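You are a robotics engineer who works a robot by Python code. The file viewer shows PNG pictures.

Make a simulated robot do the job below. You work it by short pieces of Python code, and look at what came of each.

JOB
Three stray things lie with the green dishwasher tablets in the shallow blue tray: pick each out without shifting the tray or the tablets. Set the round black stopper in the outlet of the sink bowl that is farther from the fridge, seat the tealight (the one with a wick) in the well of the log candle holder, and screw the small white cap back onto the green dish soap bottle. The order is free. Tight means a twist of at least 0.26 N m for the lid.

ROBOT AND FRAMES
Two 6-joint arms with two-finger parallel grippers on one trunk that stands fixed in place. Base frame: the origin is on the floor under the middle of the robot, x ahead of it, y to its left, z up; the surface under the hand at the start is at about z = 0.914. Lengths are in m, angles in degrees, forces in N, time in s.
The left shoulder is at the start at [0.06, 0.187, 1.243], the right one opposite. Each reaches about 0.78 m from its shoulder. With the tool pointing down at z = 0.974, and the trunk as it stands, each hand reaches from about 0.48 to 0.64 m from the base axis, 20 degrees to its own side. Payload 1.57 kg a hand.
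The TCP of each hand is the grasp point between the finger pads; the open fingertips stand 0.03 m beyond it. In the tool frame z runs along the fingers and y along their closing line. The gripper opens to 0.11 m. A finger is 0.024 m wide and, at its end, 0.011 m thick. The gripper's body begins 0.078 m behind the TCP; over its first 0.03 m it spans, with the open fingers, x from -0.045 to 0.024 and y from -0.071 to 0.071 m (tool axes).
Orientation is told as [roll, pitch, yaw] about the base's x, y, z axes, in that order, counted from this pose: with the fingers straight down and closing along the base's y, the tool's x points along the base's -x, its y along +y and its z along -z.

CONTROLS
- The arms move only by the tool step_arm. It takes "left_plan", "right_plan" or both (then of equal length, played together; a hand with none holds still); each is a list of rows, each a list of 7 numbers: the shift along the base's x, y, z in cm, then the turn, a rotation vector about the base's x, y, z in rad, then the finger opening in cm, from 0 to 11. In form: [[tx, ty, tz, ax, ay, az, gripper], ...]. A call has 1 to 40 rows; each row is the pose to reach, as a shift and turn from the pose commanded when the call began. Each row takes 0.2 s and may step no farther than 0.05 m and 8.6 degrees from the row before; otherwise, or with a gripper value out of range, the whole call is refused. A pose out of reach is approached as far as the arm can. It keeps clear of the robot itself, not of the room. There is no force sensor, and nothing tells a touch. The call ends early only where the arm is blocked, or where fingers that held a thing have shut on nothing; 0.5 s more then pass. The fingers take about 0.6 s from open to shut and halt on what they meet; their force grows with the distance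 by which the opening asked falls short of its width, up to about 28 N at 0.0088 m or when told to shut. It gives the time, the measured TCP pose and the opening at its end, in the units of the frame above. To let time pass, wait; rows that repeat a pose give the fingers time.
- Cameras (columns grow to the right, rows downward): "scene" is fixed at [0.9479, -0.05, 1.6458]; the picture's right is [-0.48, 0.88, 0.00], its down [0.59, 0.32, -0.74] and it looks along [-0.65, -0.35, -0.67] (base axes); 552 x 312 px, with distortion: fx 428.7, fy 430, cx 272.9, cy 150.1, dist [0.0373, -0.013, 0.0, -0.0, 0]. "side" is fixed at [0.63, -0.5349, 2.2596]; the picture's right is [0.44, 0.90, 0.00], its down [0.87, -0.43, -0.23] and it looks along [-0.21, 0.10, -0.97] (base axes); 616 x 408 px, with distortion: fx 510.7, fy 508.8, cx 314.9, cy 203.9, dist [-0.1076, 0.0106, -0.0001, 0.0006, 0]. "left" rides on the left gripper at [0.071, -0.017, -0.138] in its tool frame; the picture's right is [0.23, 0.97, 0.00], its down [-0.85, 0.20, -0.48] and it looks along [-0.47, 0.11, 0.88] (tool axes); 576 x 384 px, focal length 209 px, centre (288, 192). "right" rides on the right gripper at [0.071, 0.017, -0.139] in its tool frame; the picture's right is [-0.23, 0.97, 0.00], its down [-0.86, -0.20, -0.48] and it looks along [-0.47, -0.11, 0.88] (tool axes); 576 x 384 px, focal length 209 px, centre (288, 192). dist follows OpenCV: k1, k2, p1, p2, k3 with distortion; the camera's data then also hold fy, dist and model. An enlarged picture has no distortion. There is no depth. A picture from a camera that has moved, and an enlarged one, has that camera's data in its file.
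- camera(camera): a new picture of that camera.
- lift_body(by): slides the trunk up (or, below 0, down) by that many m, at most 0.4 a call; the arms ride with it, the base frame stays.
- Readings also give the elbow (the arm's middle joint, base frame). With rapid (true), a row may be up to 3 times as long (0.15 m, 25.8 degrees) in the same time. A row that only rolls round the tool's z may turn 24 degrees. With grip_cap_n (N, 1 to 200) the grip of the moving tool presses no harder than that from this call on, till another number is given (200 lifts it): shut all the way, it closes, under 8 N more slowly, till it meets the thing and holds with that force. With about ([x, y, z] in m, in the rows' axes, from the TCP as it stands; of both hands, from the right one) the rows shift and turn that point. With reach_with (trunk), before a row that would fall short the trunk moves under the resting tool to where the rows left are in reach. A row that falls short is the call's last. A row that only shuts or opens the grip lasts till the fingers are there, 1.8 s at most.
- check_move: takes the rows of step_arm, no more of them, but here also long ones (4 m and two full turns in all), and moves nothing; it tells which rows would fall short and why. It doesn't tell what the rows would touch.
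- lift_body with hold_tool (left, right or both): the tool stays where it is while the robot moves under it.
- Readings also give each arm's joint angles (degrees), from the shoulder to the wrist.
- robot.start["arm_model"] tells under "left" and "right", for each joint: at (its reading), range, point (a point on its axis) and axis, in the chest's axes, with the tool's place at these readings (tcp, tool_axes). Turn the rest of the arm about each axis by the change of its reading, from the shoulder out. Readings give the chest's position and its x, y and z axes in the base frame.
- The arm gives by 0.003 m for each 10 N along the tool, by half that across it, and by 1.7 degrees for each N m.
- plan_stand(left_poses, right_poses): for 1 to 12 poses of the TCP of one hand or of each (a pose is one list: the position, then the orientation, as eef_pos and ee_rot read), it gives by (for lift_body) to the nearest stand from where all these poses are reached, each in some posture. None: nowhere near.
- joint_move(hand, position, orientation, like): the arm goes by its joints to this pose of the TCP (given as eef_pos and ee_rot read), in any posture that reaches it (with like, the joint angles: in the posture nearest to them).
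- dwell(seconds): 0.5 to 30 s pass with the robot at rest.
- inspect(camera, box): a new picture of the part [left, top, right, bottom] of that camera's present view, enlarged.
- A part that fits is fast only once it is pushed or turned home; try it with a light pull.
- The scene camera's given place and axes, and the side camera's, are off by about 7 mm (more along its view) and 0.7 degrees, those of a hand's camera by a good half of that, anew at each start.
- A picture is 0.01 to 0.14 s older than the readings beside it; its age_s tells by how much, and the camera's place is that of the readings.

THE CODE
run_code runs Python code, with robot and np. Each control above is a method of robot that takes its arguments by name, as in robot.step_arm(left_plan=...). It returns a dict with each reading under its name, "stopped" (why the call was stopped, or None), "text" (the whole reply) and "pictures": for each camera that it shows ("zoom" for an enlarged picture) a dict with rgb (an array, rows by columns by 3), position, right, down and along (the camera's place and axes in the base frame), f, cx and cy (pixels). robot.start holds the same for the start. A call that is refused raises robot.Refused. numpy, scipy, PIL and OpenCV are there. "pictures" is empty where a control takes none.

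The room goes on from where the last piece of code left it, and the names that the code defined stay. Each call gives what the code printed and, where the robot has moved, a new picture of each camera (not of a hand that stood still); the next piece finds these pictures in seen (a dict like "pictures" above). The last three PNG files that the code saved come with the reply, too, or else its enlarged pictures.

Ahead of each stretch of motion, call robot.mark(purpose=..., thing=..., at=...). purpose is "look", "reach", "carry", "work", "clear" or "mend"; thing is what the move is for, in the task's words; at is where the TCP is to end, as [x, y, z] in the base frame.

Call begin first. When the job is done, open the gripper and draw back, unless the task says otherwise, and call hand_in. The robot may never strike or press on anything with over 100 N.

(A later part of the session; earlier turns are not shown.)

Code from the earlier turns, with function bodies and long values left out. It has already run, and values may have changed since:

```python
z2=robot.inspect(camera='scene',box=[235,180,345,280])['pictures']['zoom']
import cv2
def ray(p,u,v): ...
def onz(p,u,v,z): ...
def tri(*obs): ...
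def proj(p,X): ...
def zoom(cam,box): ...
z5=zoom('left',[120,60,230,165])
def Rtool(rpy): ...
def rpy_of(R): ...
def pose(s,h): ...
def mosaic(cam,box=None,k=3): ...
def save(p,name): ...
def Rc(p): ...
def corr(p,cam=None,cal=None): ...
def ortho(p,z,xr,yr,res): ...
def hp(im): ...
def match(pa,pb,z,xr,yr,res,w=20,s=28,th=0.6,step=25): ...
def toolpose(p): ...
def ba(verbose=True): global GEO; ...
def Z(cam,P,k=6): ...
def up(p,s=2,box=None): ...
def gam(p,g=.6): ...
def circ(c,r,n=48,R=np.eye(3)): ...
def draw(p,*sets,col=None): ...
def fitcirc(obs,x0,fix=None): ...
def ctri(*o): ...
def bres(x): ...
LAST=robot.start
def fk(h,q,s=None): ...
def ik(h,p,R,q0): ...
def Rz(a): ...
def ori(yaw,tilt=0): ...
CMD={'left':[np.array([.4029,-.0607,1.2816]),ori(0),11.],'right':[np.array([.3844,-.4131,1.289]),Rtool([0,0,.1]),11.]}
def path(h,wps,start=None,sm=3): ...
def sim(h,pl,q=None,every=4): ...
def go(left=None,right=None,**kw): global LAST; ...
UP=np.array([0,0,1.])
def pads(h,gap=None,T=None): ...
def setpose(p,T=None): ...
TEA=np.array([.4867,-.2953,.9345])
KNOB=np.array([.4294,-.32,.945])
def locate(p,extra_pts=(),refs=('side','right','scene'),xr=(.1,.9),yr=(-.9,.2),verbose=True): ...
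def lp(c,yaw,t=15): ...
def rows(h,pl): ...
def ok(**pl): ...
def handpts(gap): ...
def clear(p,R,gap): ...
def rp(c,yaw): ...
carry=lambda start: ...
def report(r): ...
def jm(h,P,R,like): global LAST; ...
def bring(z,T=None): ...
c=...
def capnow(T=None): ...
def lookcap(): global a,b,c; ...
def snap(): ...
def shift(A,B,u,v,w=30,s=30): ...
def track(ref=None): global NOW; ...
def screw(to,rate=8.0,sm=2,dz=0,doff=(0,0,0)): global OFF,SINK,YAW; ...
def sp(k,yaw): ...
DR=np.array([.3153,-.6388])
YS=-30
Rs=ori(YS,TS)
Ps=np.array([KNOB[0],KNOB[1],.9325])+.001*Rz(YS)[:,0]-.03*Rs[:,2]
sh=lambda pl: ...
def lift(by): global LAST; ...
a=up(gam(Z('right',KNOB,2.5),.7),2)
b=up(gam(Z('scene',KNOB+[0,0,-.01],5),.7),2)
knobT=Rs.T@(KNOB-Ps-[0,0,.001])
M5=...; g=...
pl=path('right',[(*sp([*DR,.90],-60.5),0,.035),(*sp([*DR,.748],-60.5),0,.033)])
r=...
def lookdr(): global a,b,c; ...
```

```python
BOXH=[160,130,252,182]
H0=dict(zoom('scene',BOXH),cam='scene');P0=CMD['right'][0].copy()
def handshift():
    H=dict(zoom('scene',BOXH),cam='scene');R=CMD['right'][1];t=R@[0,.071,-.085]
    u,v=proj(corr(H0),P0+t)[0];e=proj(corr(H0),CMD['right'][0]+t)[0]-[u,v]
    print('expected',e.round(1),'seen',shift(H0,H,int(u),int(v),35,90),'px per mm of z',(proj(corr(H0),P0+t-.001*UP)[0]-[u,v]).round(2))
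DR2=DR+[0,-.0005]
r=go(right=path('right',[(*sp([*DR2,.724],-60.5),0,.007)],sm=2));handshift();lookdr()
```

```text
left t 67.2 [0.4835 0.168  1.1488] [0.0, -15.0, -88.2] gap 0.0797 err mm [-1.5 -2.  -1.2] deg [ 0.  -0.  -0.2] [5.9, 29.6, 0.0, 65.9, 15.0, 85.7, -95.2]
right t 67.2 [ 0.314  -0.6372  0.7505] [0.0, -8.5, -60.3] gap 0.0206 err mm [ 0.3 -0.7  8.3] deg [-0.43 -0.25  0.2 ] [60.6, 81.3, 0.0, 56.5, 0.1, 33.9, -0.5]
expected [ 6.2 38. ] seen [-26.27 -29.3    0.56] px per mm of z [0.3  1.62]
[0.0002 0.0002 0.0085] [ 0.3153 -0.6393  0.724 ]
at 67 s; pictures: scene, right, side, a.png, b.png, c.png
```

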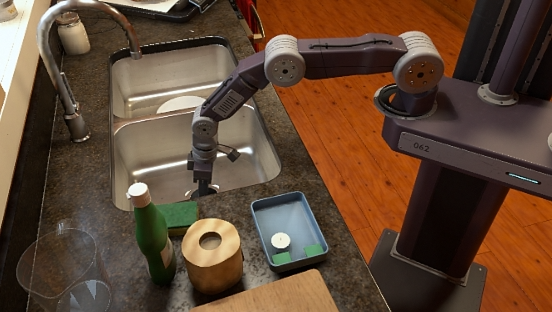

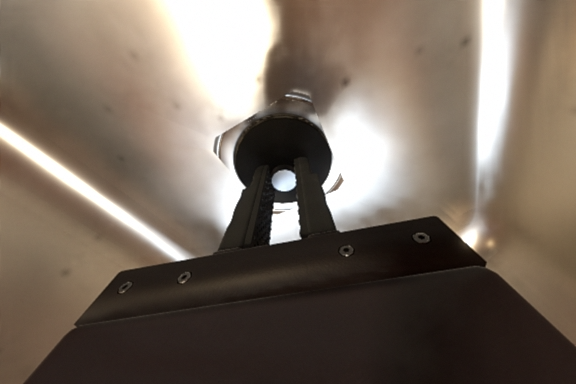

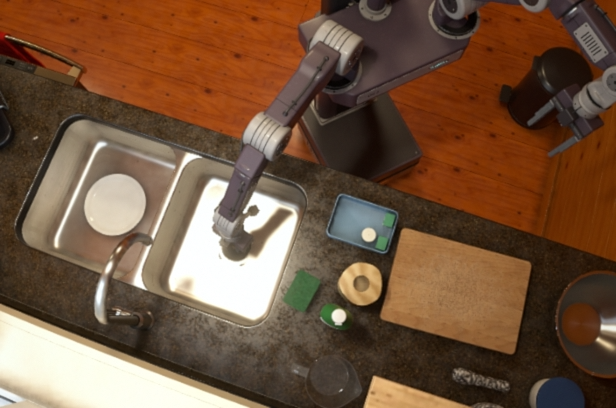

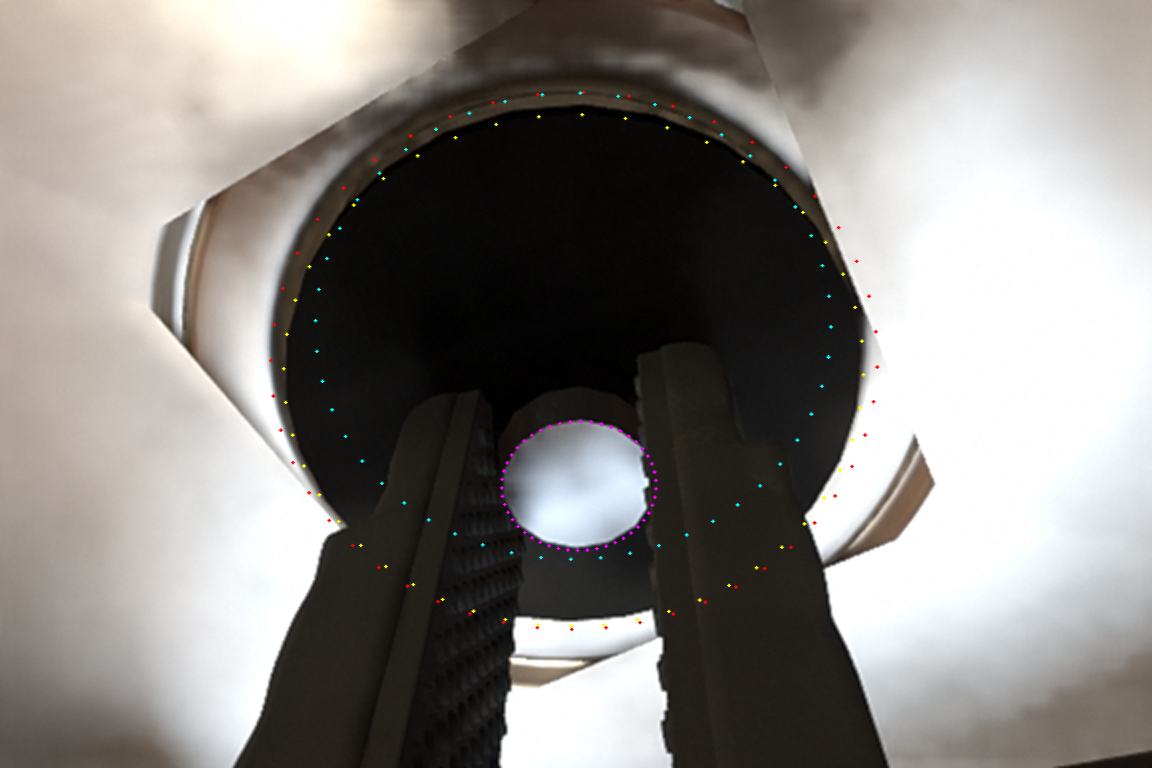

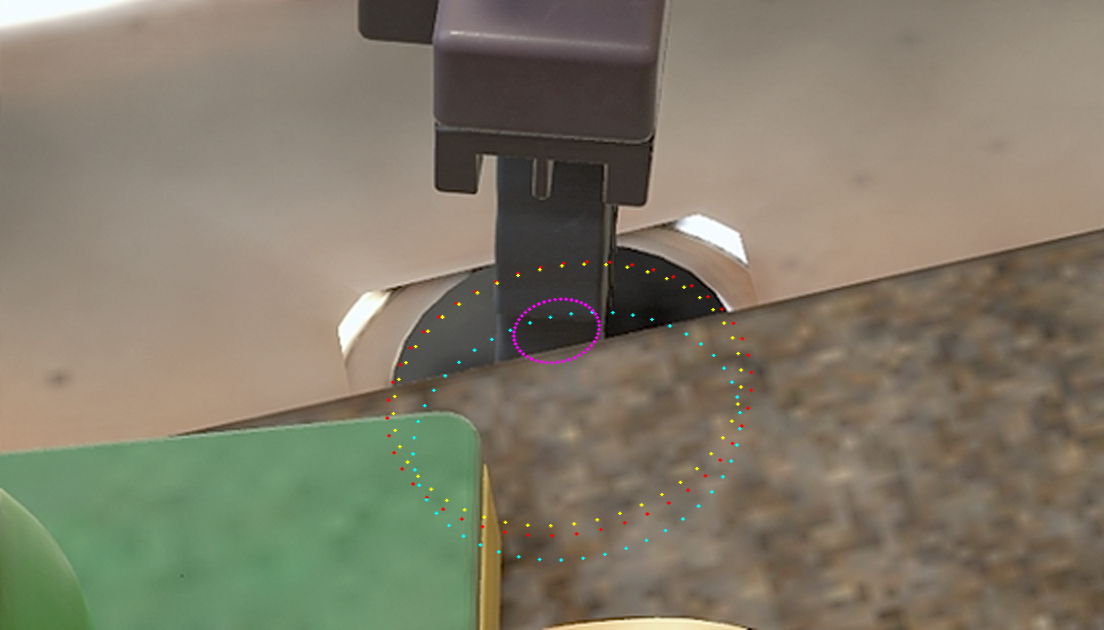

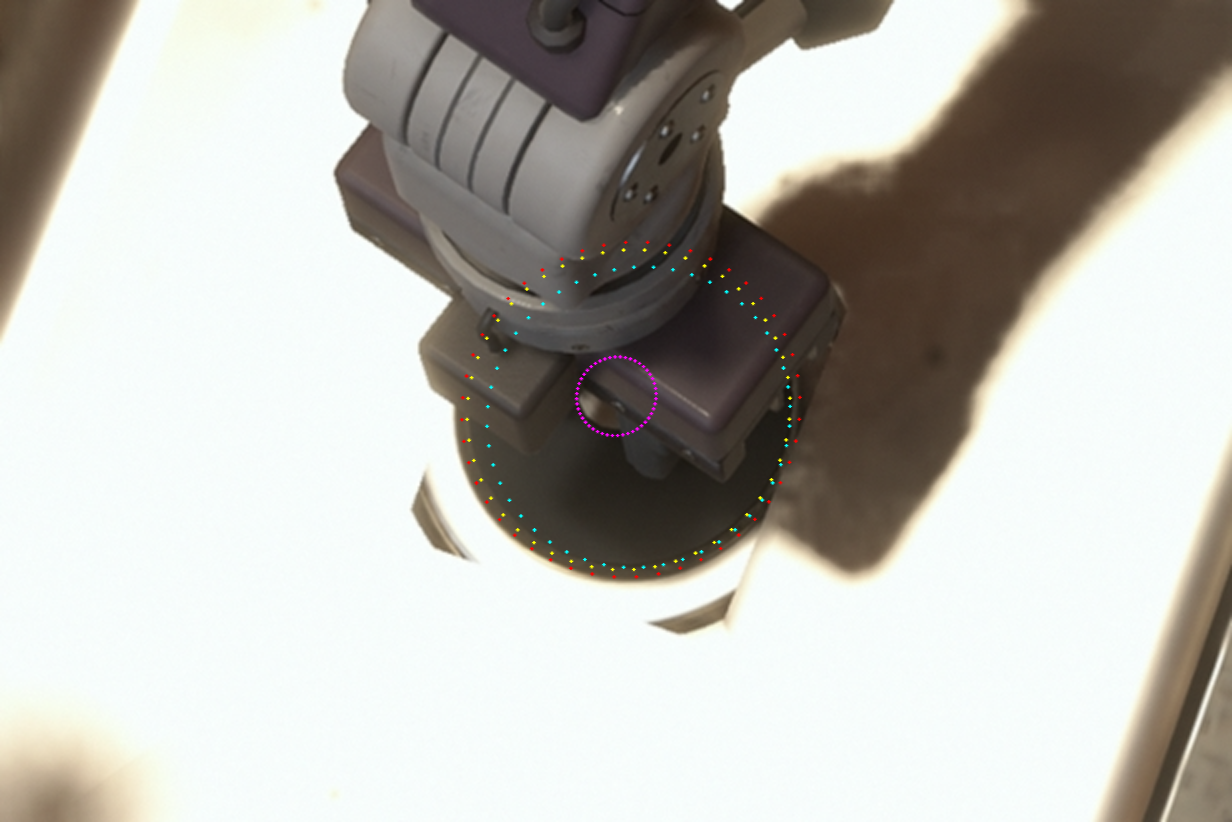

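```python
sd=Z('side',TEA,6);sc=up(gam(Z('scene',TEA,6),.7),2)
TT=8;YT=0
def teapose(yaw,back,z): R=ori(yaw,TT);return np.array([TEA[0],TEA[1],z])-back*Rz(yaw)[:,0]-.03*R[:,2],R
def foot(p,R,gap,z):
    L=[]
    for sy in(-1,1):
        Q=[]
        for x,y in((-.012,0),(.012,0),(.012,.011),(-.012,.011)):
            a=p+R@[x,sy*(gap/2+y),0];Q.append(a+R[:,2]*(z-a[2])/R[2,2])
        L.append(np.array(Q))
    return L
Pt,Rt=teapose(YT,.003,.9255)
ims=[]
for z in(.9305,.944):
    O=ortho(corr(gam(sd,.7)),z,(TEA[0]-.05,TEA[0]+.05),(TEA[1]-.06,TEA[1]+.06),.0002).copy()
    for Q in foot(Pt,Rt,.045,z): cv2.polylines(O,[np.round(np.c_[(Q[:,1]-TEA[1]+.06),(Q[:,0]-TEA[0]+.05)]/.0002).astype(np.int32)],True,(255,0,0),1)
    cv2.circle(O,(300,250),95,(0,255,255),1);ims.append(O)
O2=[ortho(corr(gam(p,.7)),.944,(TEA[0]-.05,TEA[0]+.05),(TEA[1]-.06,TEA[1]+.06),.0002) for p in(z5,z2)]
save(np.vstack([np.hstack(ims),np.hstack(O2)]),'a.png')
```

```text
at 67 s; pictures: a.png
```

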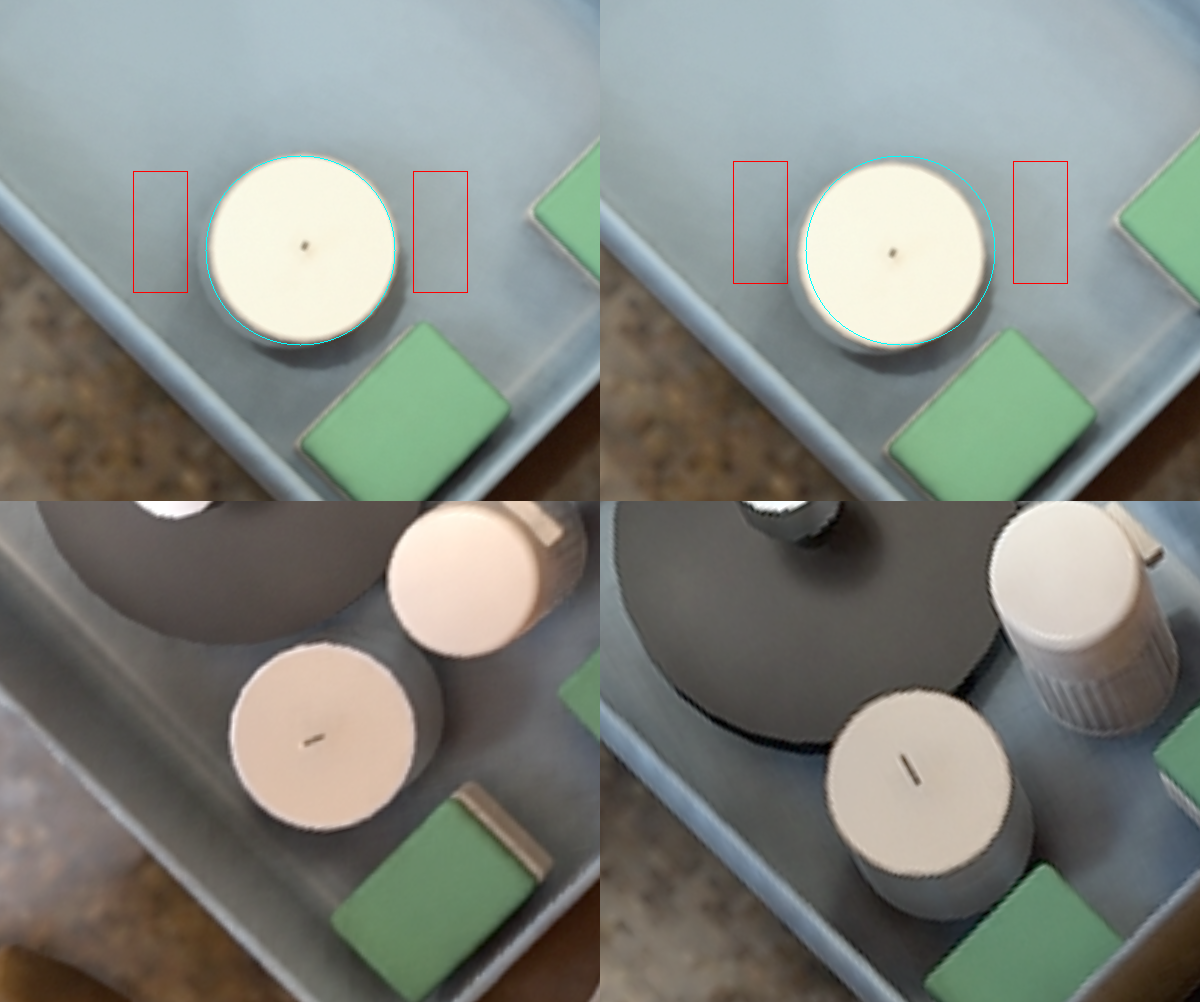

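```python
p,R,_=CMD['right']
robot.mark(purpose='clear',thing='round black stopper',at=(p+.127*UP).tolist())
r=go(right=[[p+.006*UP,R,0],[p+.006*UP,R,4.6]])
r=lift(.12)
a=up(Z('right',[*DR,.705],5),2);c=up(Z('scene',[*DR,.71],6),2)
for n,q in(('a',a),('c',c)): save(draw(q,circ([*DR,.701],.044),circ([*DR,.7315],.0102),circ([*DR,.7095],.042)),n+'.png')
p,R,_=CMD['right']
pl=path('right',[(np.array([.32,-.62,.99]),ori(-56,8),4.6,.04),(np.array([.45,-.37,1.02]),ori(-10,8),4.6,.04),(Pt+.05*UP,Rt,4.6,.035),(Pt+.025*UP,Rt,4.6,.02)])
sim('right',pl,every=2);print([min(clear(p,R,g/100).values()) for p,R,g in pl]);ok(right=pl)
```

```text
left t 68.1 [0.4834 0.1662 1.1494] [0.0, -14.9, -88.1] gap 0.0797 err mm [-1.6 -3.8 -0.6] deg [ 0.1  0.  -0.1] [6.0, 29.5, 0.0, 65.9, 15.0, 85.8, -95.3]
right t 68.1 [ 0.3128 -0.6351  0.7483] [0.0, -7.8, -60.3] gap 0.0463 err mm [-0.9  1.4  0.1] deg [0.17 0.1  0.2 ] [60.6, 81.1, 0.0, 56.8, 0.1, 34.2, -0.4]
left t 70.1 [0.4852 0.1655 1.2679] [-0.1, -14.9, -88.1] gap 0.0797 err mm [ 0.2 -4.5 -2.1] deg [ 0.1   0.1  -0.13] [5.9, 29.5, 0.0, 65.9, 15.0, 85.8, -95.2]
right t 70.1 [ 0.3129 -0.637   0.8679] [0.0, -7.8, -60.3] gap 0.0463 err mm [-0.8 -0.5 -0.3] deg [0.17 0.1  0.2 ] [60.6, 80.9, 0.0, 57.1, 0.1, 34.1, -0.5]
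0 [ 0.314 -0.636  0.875] [60. 80.  0. 57.  0. 35. -0.] wrist [ 0.297 -0.606  1.116] 
2 [ 0.317 -0.629  0.927] [60. 70.  0. 66.  0. 35. -2.] wrist [ 0.299 -0.6    1.167] 
4 [ 0.33  -0.601  0.983] [57. 59.  0. 77.  1. 36. -5.] wrist [ 0.31  -0.574  1.224] 
6 [ 0.363 -0.538  1.   ] [ 50.  52.   0.  89.   2.  32. -11.] wrist [ 0.337 -0.516  1.24 ] 
8 [ 0.399 -0.469  1.008] [ 41.  47.   0.  97.   4.  28. -16.] wrist [ 0.369 -0.453  1.249] 
10 [ 0.434 -0.4    1.016] [ 31.  45.   0. 100.   4.  28. -19.] wrist [ 0.402 -0.391  1.256] 
12 [ 0.464 -0.335  1.012] [ 21.  45.   0. 100.   5.  27. -20.] wrist [ 0.43  -0.331  1.253] 
14 [ 0.478 -0.298  0.992] [ 16.  49.   0.  99.   5.  25. -20.] wrist [ 0.444 -0.298  1.233] 
16 [ 0.48  -0.295  0.98 ] [ 16.  51.   0.  98.   5.  24. -20.] wrist [ 0.446 -0.295  1.221] 
rows 17 max joint step 6.3
[0.183, 0.187, 0.192, 0.195, 0.188, 0.165, 0.128, 0.091, 0.057, 0.037, 0.039, 0.039, 0.036, 0.026, 0.016, 0.007, 0.004]
every row is in reach
at 70 s; pictures: scene, right, left, side, a.png, c.png
```

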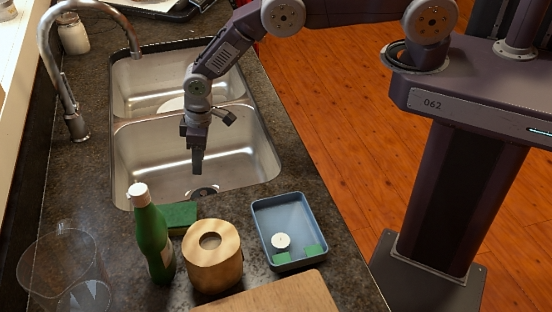

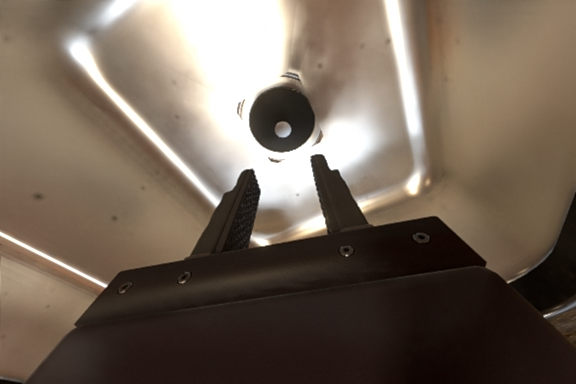

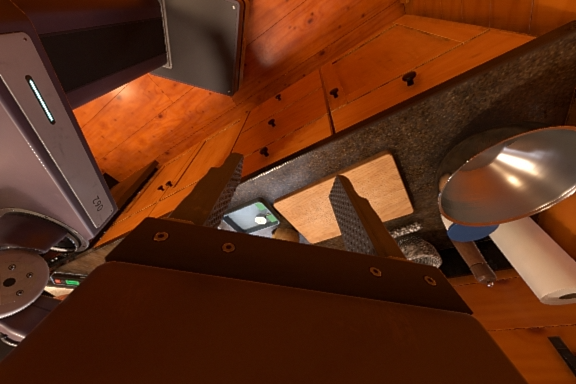

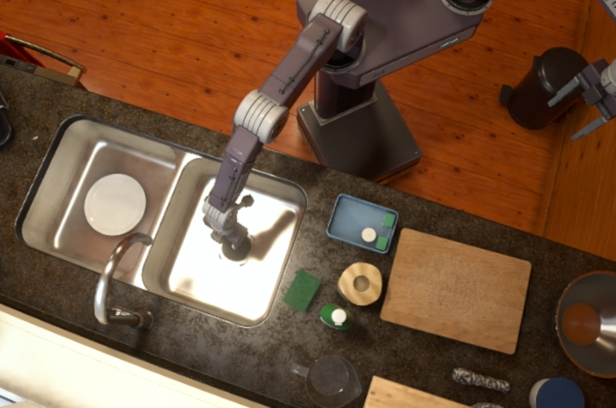

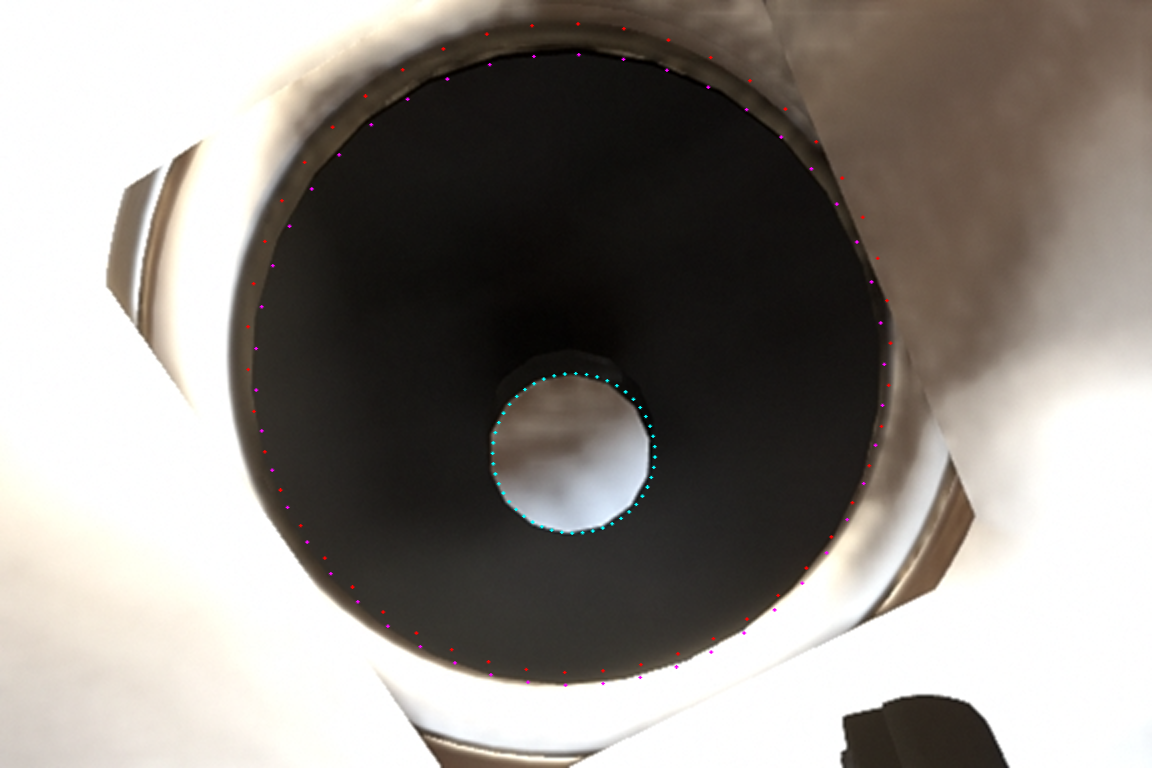

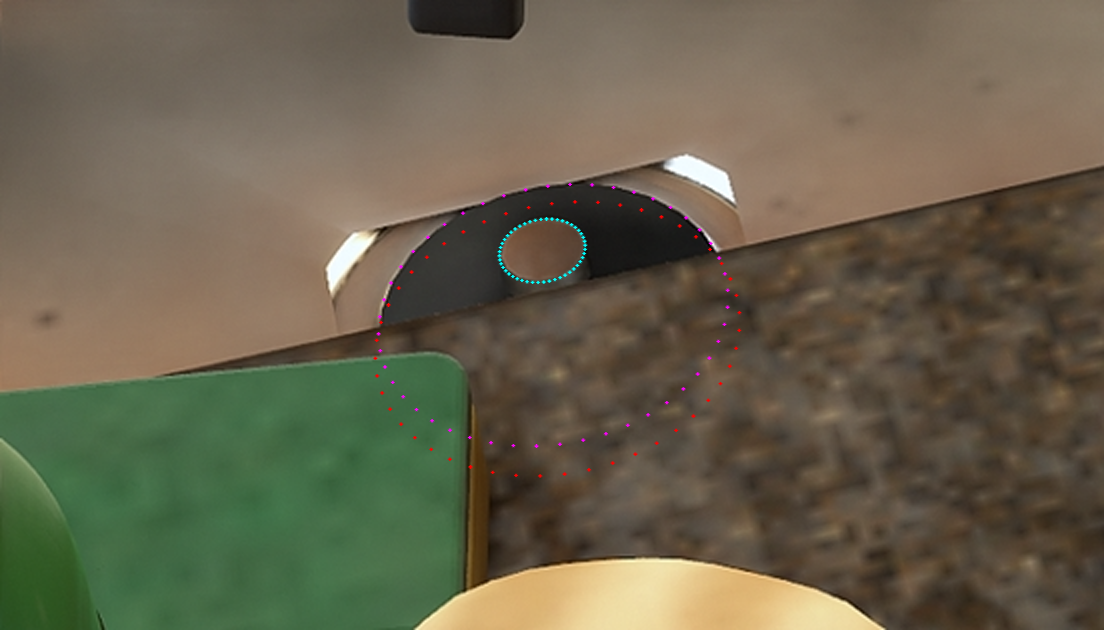

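```python
robot.mark(purpose='reach',thing='tealight',at=Pt.tolist())
r=go(right=pl)
TAB=np.array([[.479,-.2487,.9307],[.4541,-.2241,.9307],[.4962,-.2309,.9307],[.5255,-.2951,.9307],[.5006,-.2705,.9307],[.5184,-.2528,.9307]])
def looktea():
    global a,b
    a=up(gam(Z('right',TEA,3),.8),2);b=up(gam(Z('scene',TEA+[0,0,.005],6),.8),2);print(toolpose(a)[0]-CMD['right'][0])
    for n,p in(('a',setpose(a)),('b',b)): save(draw(p,circ(TEA,.019),circ(TEA-[0,0,.016],.019),pads('right',LAST['right_finger_gap']),TAB),n+'.png')
looktea()
```

```text
left t 74.6 [0.4842 0.1689 1.2691] [0.0, -14.9, -88.1] gap 0.0797 err mm [-0.8 -1.1 -0.9] deg [ 0.1  0.  -0.1] [5.9, 29.3, 0.0, 65.9, 15.0, 85.9, -95.2]
right t 74.6 [ 0.4807 -0.2955  0.9797] [-0.2, -7.8, 0.1] gap 0.0463 err mm [ 1.2 -0.2 -0.5] deg [-0.2   0.2   0.07] [15.5, 50.0, 0.0, 98.8, 4.9, 23.6, -20.0]
[0.0004 0.001  0.0014]
at 75 s; pictures: scene, right, side, a.png, b.png
```

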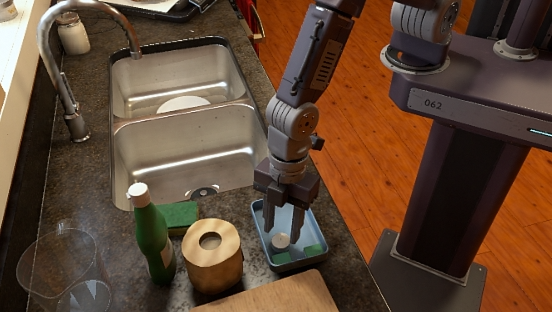

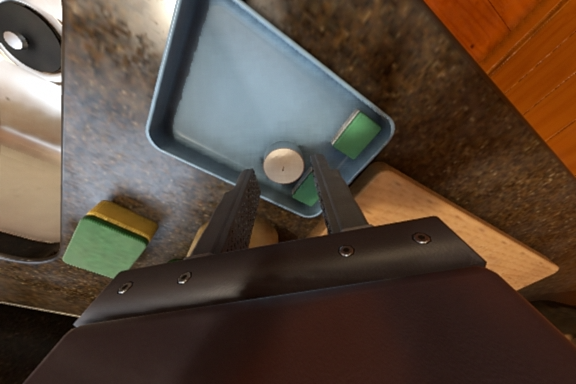

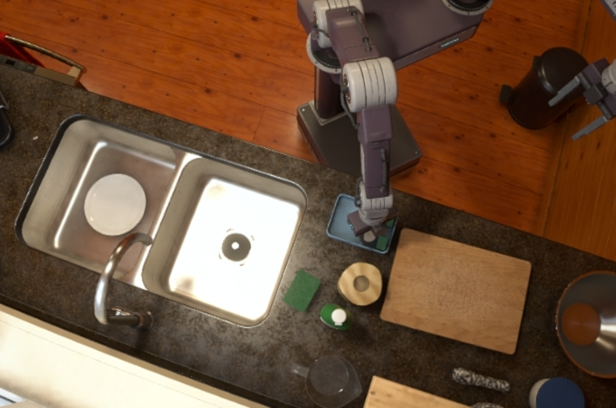

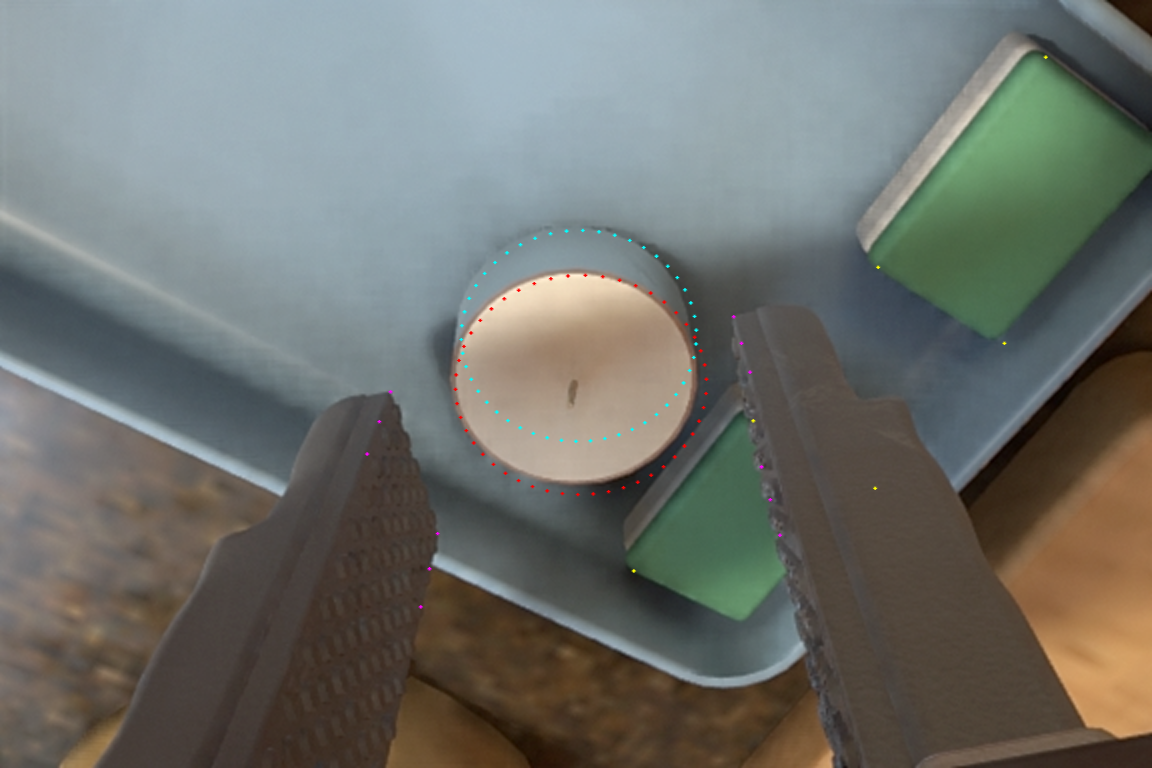

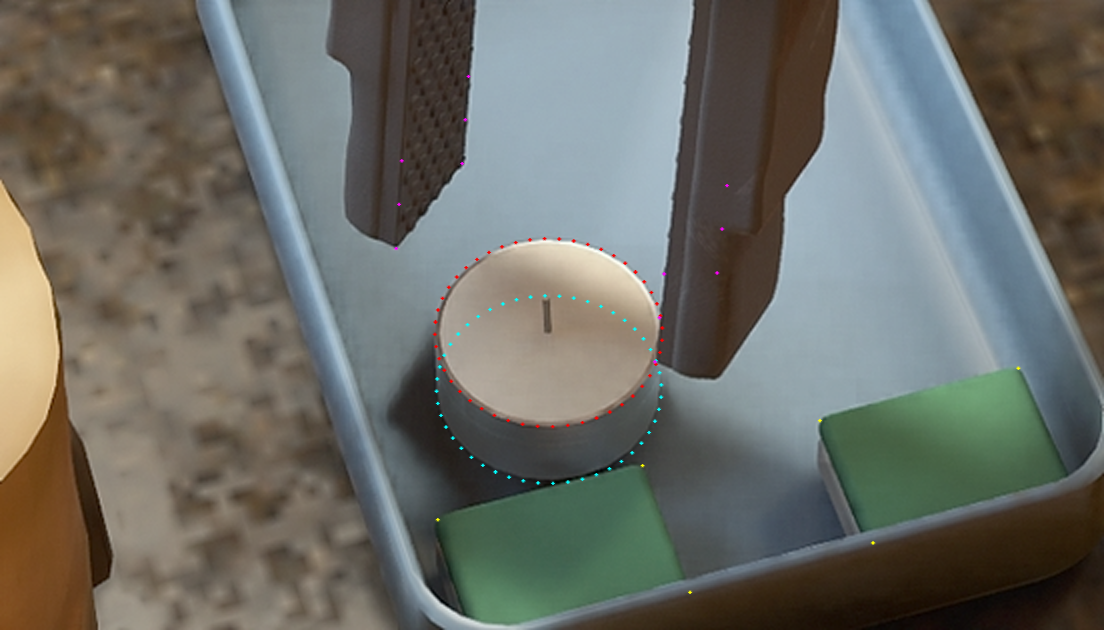

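```python
Pt2=Pt+[-.0004,-.0007,-.0003]
r=go(right=path('right',[(Pt2,Rt,4.6,.008)],sm=2)+[[Pt2,Rt,0.]],grip_cap_n=16)
looktea()
```

```text
left t 76.9 [0.4842 0.1689 1.2691] [0.0, -14.9, -88.1] gap 0.0797 err mm [-0.8 -1.1 -0.9] deg [ 0.1  0.  -0.1] [5.9, 29.3, 0.0, 65.9, 15.0, 85.9, -95.2]
right t 76.9 [ 0.4791 -0.2957  0.9548] [0.2, -8.0, 0.1] gap 0.0362 err mm [-0.   0.3 -0.1] deg [0.2  0.   0.13] [15.9, 54.0, 0.0, 98.0, 6.7, 20.3, -22.1]
[-0.0005  0.0018  0.0002]
at 77 s; pictures: scene, right, side, a.png, b.png
```

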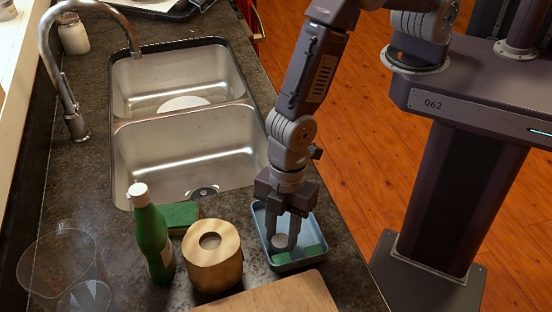

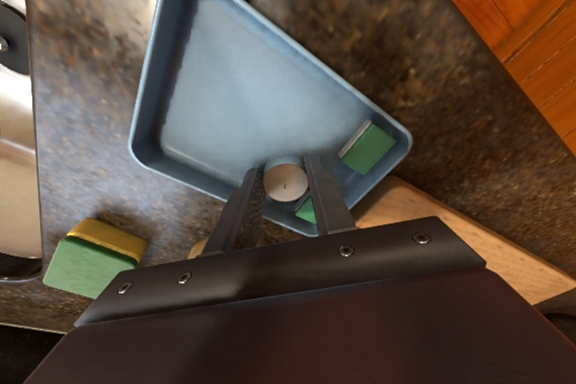

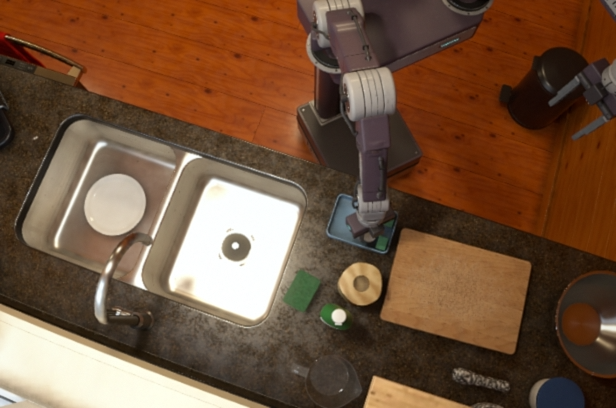

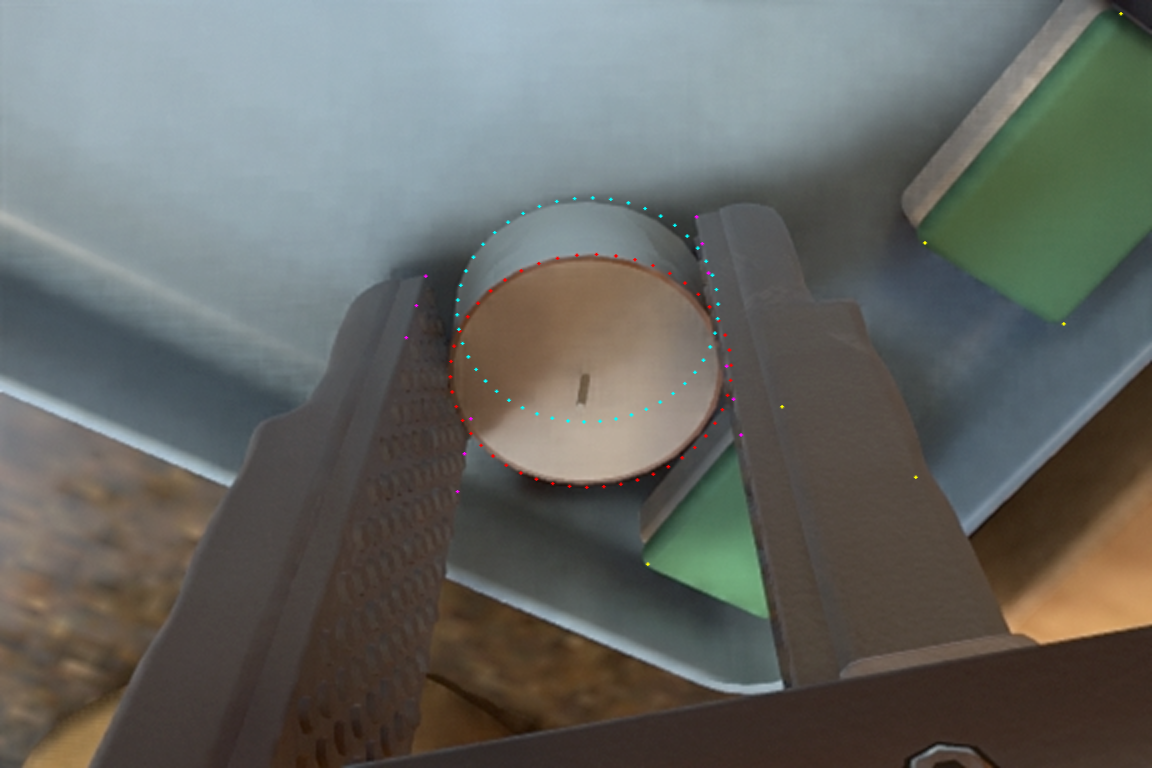

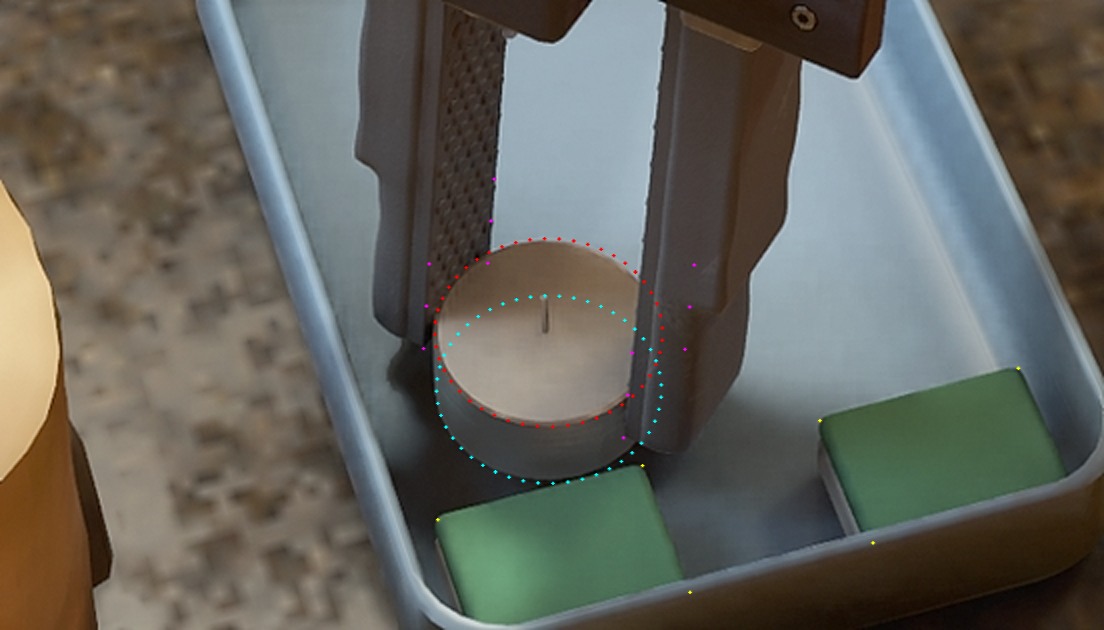

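```python
teaT=Rt.T@(TEA-(Pt2+[-.0005,.0007,.0005]));WELL=np.array([.594,-.3814,1.0082])
def tp(c,yaw): R=ori(yaw,TT);return np.array(c)-R@teaT,R
pl=path('right',[(Pt2+.015*UP,Rt,0,.012),(*tp([TEA[0]+.005,TEA[1]-.005,1.044],-4),0,.028),(*tp([.58,-.37,1.044],-18),0,.028),(*tp(WELL+[0,-.0007,.0265],-20),0,.012)])
sim('right',pl,every=2);print([clear(p,R,.037) for p,R,g in pl[5:]])
if ok(right=pl+[[*tp(WELL+[0,0,.01],-20),0]]):
    robot.mark(purpose='carry',thing='tealight',at=tp(WELL+[0,0,.011],-20)[0].tolist())
    r=go(right=pl)
def lookwell():
    global a,b,c
    p,R,_=CMD['right'];k=p+R@teaT
    a=up(gam(Z('right',WELL+[0,0,.01],5),.8),2);b=up(gam(Z('scene',WELL+[0,0,.01],6),.8),2);c=up(gam(Z('side',WELL+[0,0,.01],6),.8),2);print(toolpose(a)[0]-CMD['right'][0],k)
    for n,p in(('a',setpose(a)),('b',b),('c',c)): save(draw(p,circ(WELL,.0205),circ(k,.019),circ(k-[0,0,.016],.019),pads('right',LAST['right_finger_gap'])),n+'.png')
lookwell()
```

```text
0 [ 0.479 -0.296  0.957] [ 16.  54.   0.  97.   6.  21. -22.] wrist [ 0.445 -0.296  1.198] 
2 [ 0.48  -0.297  0.979] [ 16.  51.   0.  98.   5.  24. -20.] wrist [ 0.446 -0.296  1.22 ] 
4 [ 0.482 -0.298  1.027] [ 16.  44.   0.  98.   4.  30. -17.] wrist [ 0.448 -0.297  1.268] 
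6 [ 0.499 -0.311  1.061] [ 17.  43.   0.  91.   2.  39. -12.] wrist [ 0.465 -0.307  1.301] 
8 [ 0.537 -0.341  1.065] [18. 50.  0. 74.  1. 48. -7.] wrist [ 0.504 -0.333  1.306] 
10 [ 0.572 -0.367  1.062] [20. 61.  0. 53.  0. 58. -2.] wrist [ 0.539 -0.357  1.303] 
12 [ 0.585 -0.378  1.057] [20. 67.  0. 41.  0. 64. -0.] wrist [ 0.553 -0.367  1.297] 
13 [ 0.586 -0.379  1.056] [20. 68.  0. 39.  0. 65. -0.] wrist [ 0.555 -0.368  1.296] 
rows 14 max joint step 10.6
[{'log': 0.05, 'body': 0.137, 'neck': 0.136, 'tray': 0.072}, {'log': 0.043, 'body': 0.134, 'neck': 0.124, 'tray': 0.084}, {'log': 0.033, 'body': 0.122, 'neck': 0.104, 'tray': 0.089}, {'log': 0.029, 'body': 0.096, 'neck': 0.08, 'tray': 0.089}, {'log': 0.025, 'body': 0.073, 'neck': 0.059, 'tray': 0.088}, {'log': 0.023, 'body': 0.055, 'neck': 0.043, 'tray': 0.089}, {'log': 0.02, 'body': 0.044, 'neck': 0.033, 'tray': 0.091}, {'log': 0.017, 'body': 0.039, 'neck': 0.028, 'tray': 0.091}, {'log': 0.016, 'body': 0.037, 'neck': 0.027, 'tray': 0.091}]
every row is in reach
left t 80.7 [0.4843 0.1686 1.2691] [-0.1, -14.9, -88.1] gap 0.0797 err mm [-0.7 -1.4 -0.9] deg [ 0.1   0.1  -0.13] [5.9, 29.2, 0.0, 66.0, 15.0, 85.9, -95.2]
right t 80.7 [ 0.587  -0.3805  1.057 ] [-0.2, -7.8, -19.9] gap 0.0362 err mm [ 0.6 -1.2  1.4] deg [-0.12  0.26  0.07] [20.0, 67.0, 0.0, 40.8, -0.1, 64.4, -0.2]
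[-0.001  -0.0002 -0.0001] [ 0.594  -0.3821  1.0347]
at 81 s; pictures: scene, right, side, a.png, b.png, c.png
```

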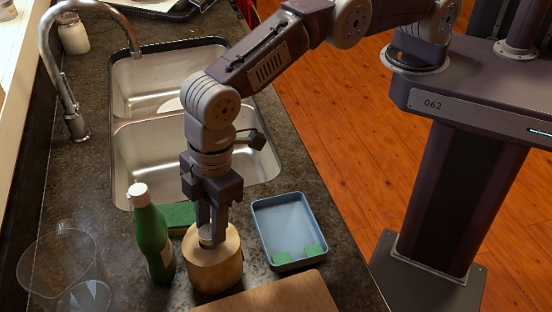

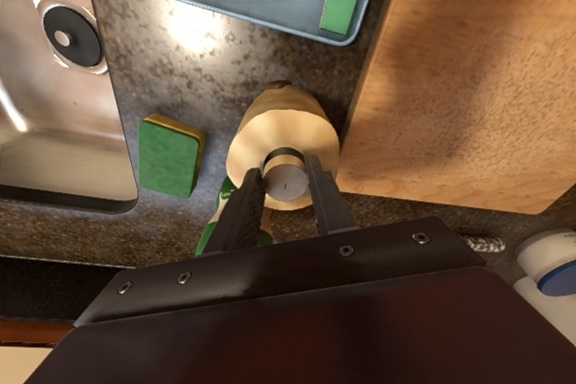

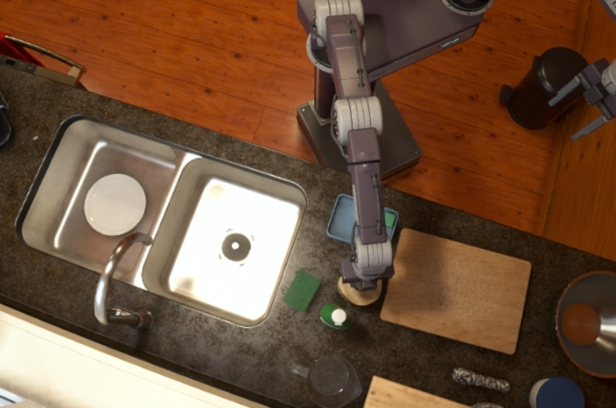

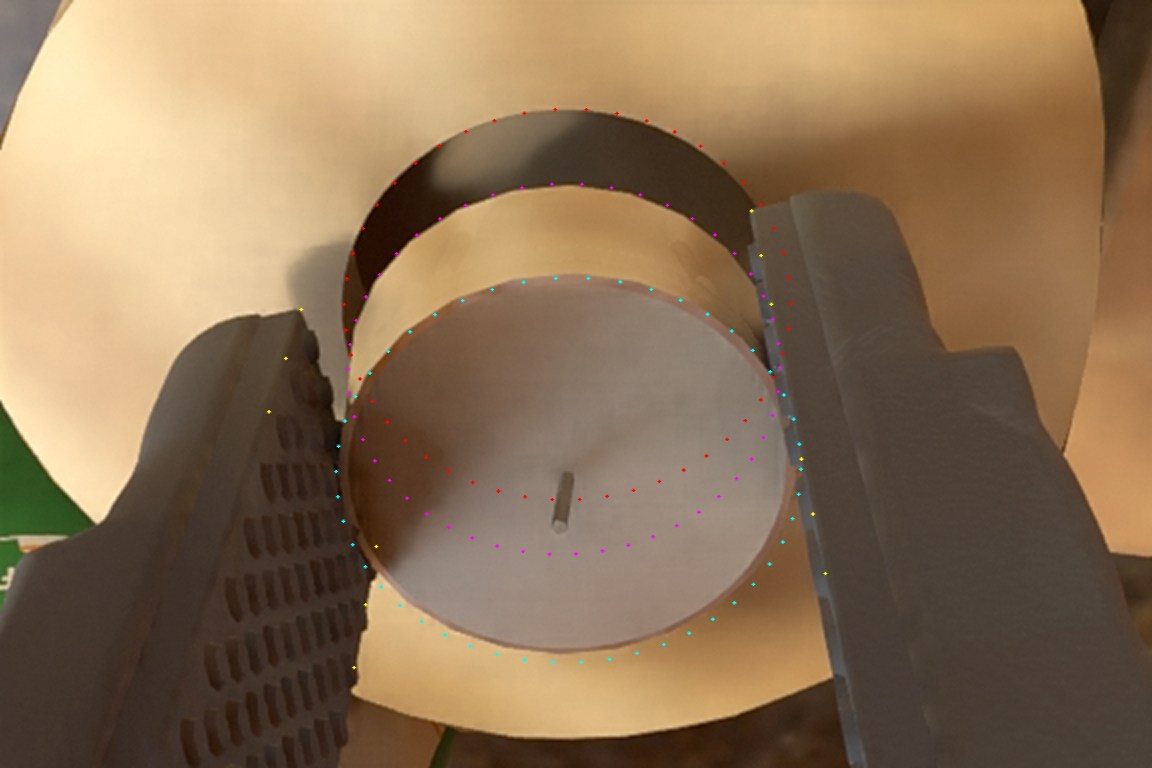

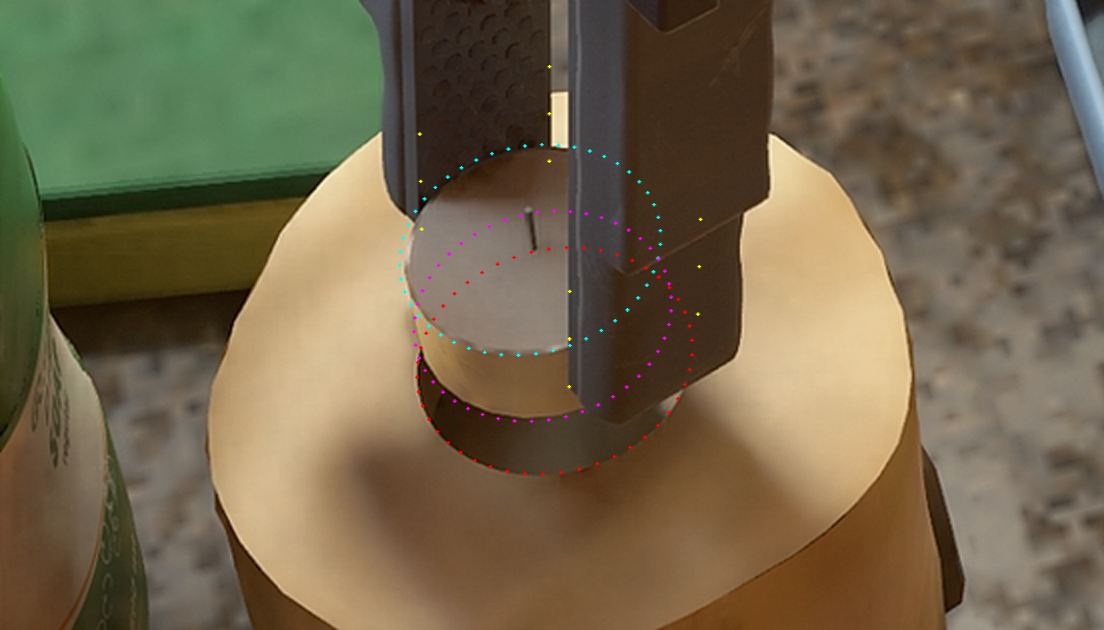

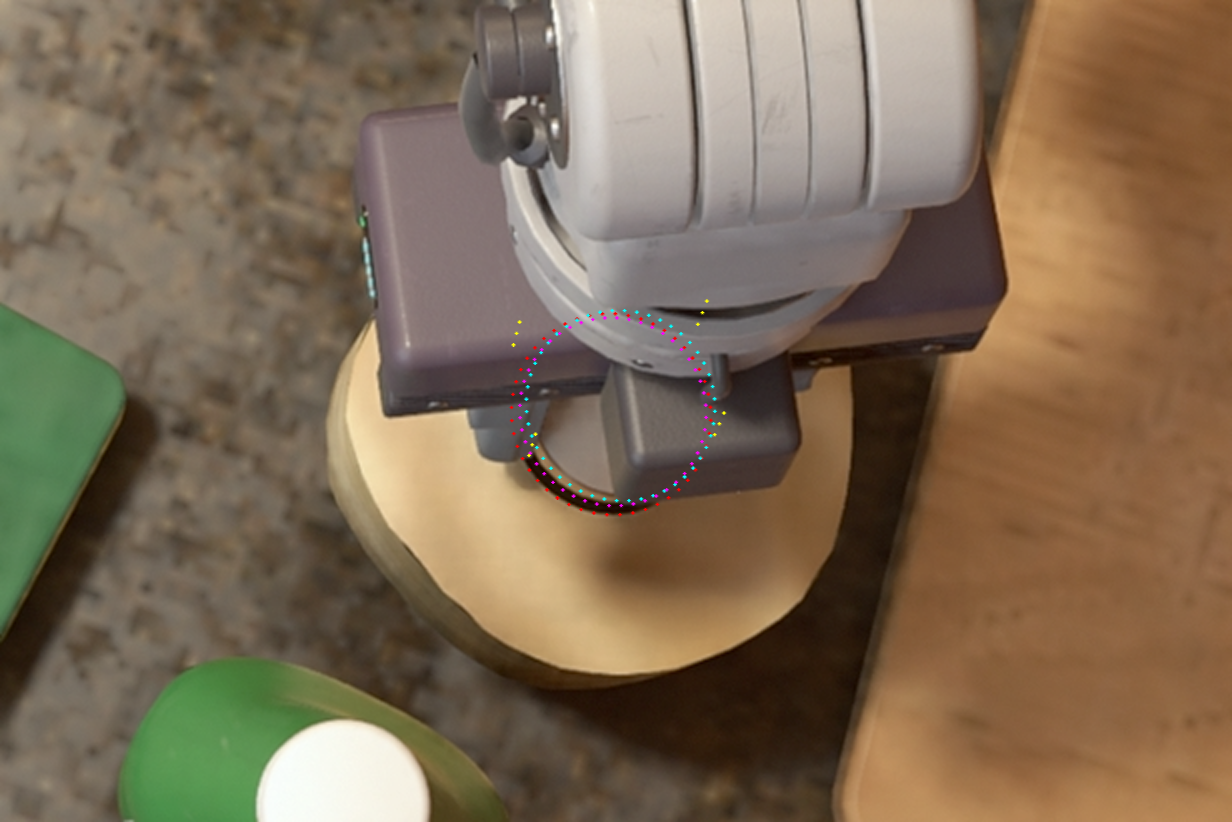

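```python
r=go(right=path('right',[(*tp(WELL+[.0004,-.0005,.0112],-20),0,.005)],sm=2));lookwell()
```

```text
left t 82.1 [0.4843 0.1686 1.2692] [0.0, -14.9, -88.1] gap 0.0797 err mm [-0.7 -1.4 -0.8] deg [ 0.1  0.  -0.1] [5.9, 29.2, 0.0, 66.0, 15.0, 85.9, -95.2]
right t 82.1 [ 0.5868 -0.3783  1.0416] [-0.2, -7.8, -19.9] gap 0.0362 err mm [-0.   0.8  1.3] deg [-0.12  0.26  0.07] [20.0, 68.2, 0.0, 41.8, -0.1, 62.3, -0.1]
[-0.0003  0.0014  0.0008] [ 0.5944 -0.3819  1.0194]
at 82 s; pictures: scene, right, side, a.png, b.png, c.png
```

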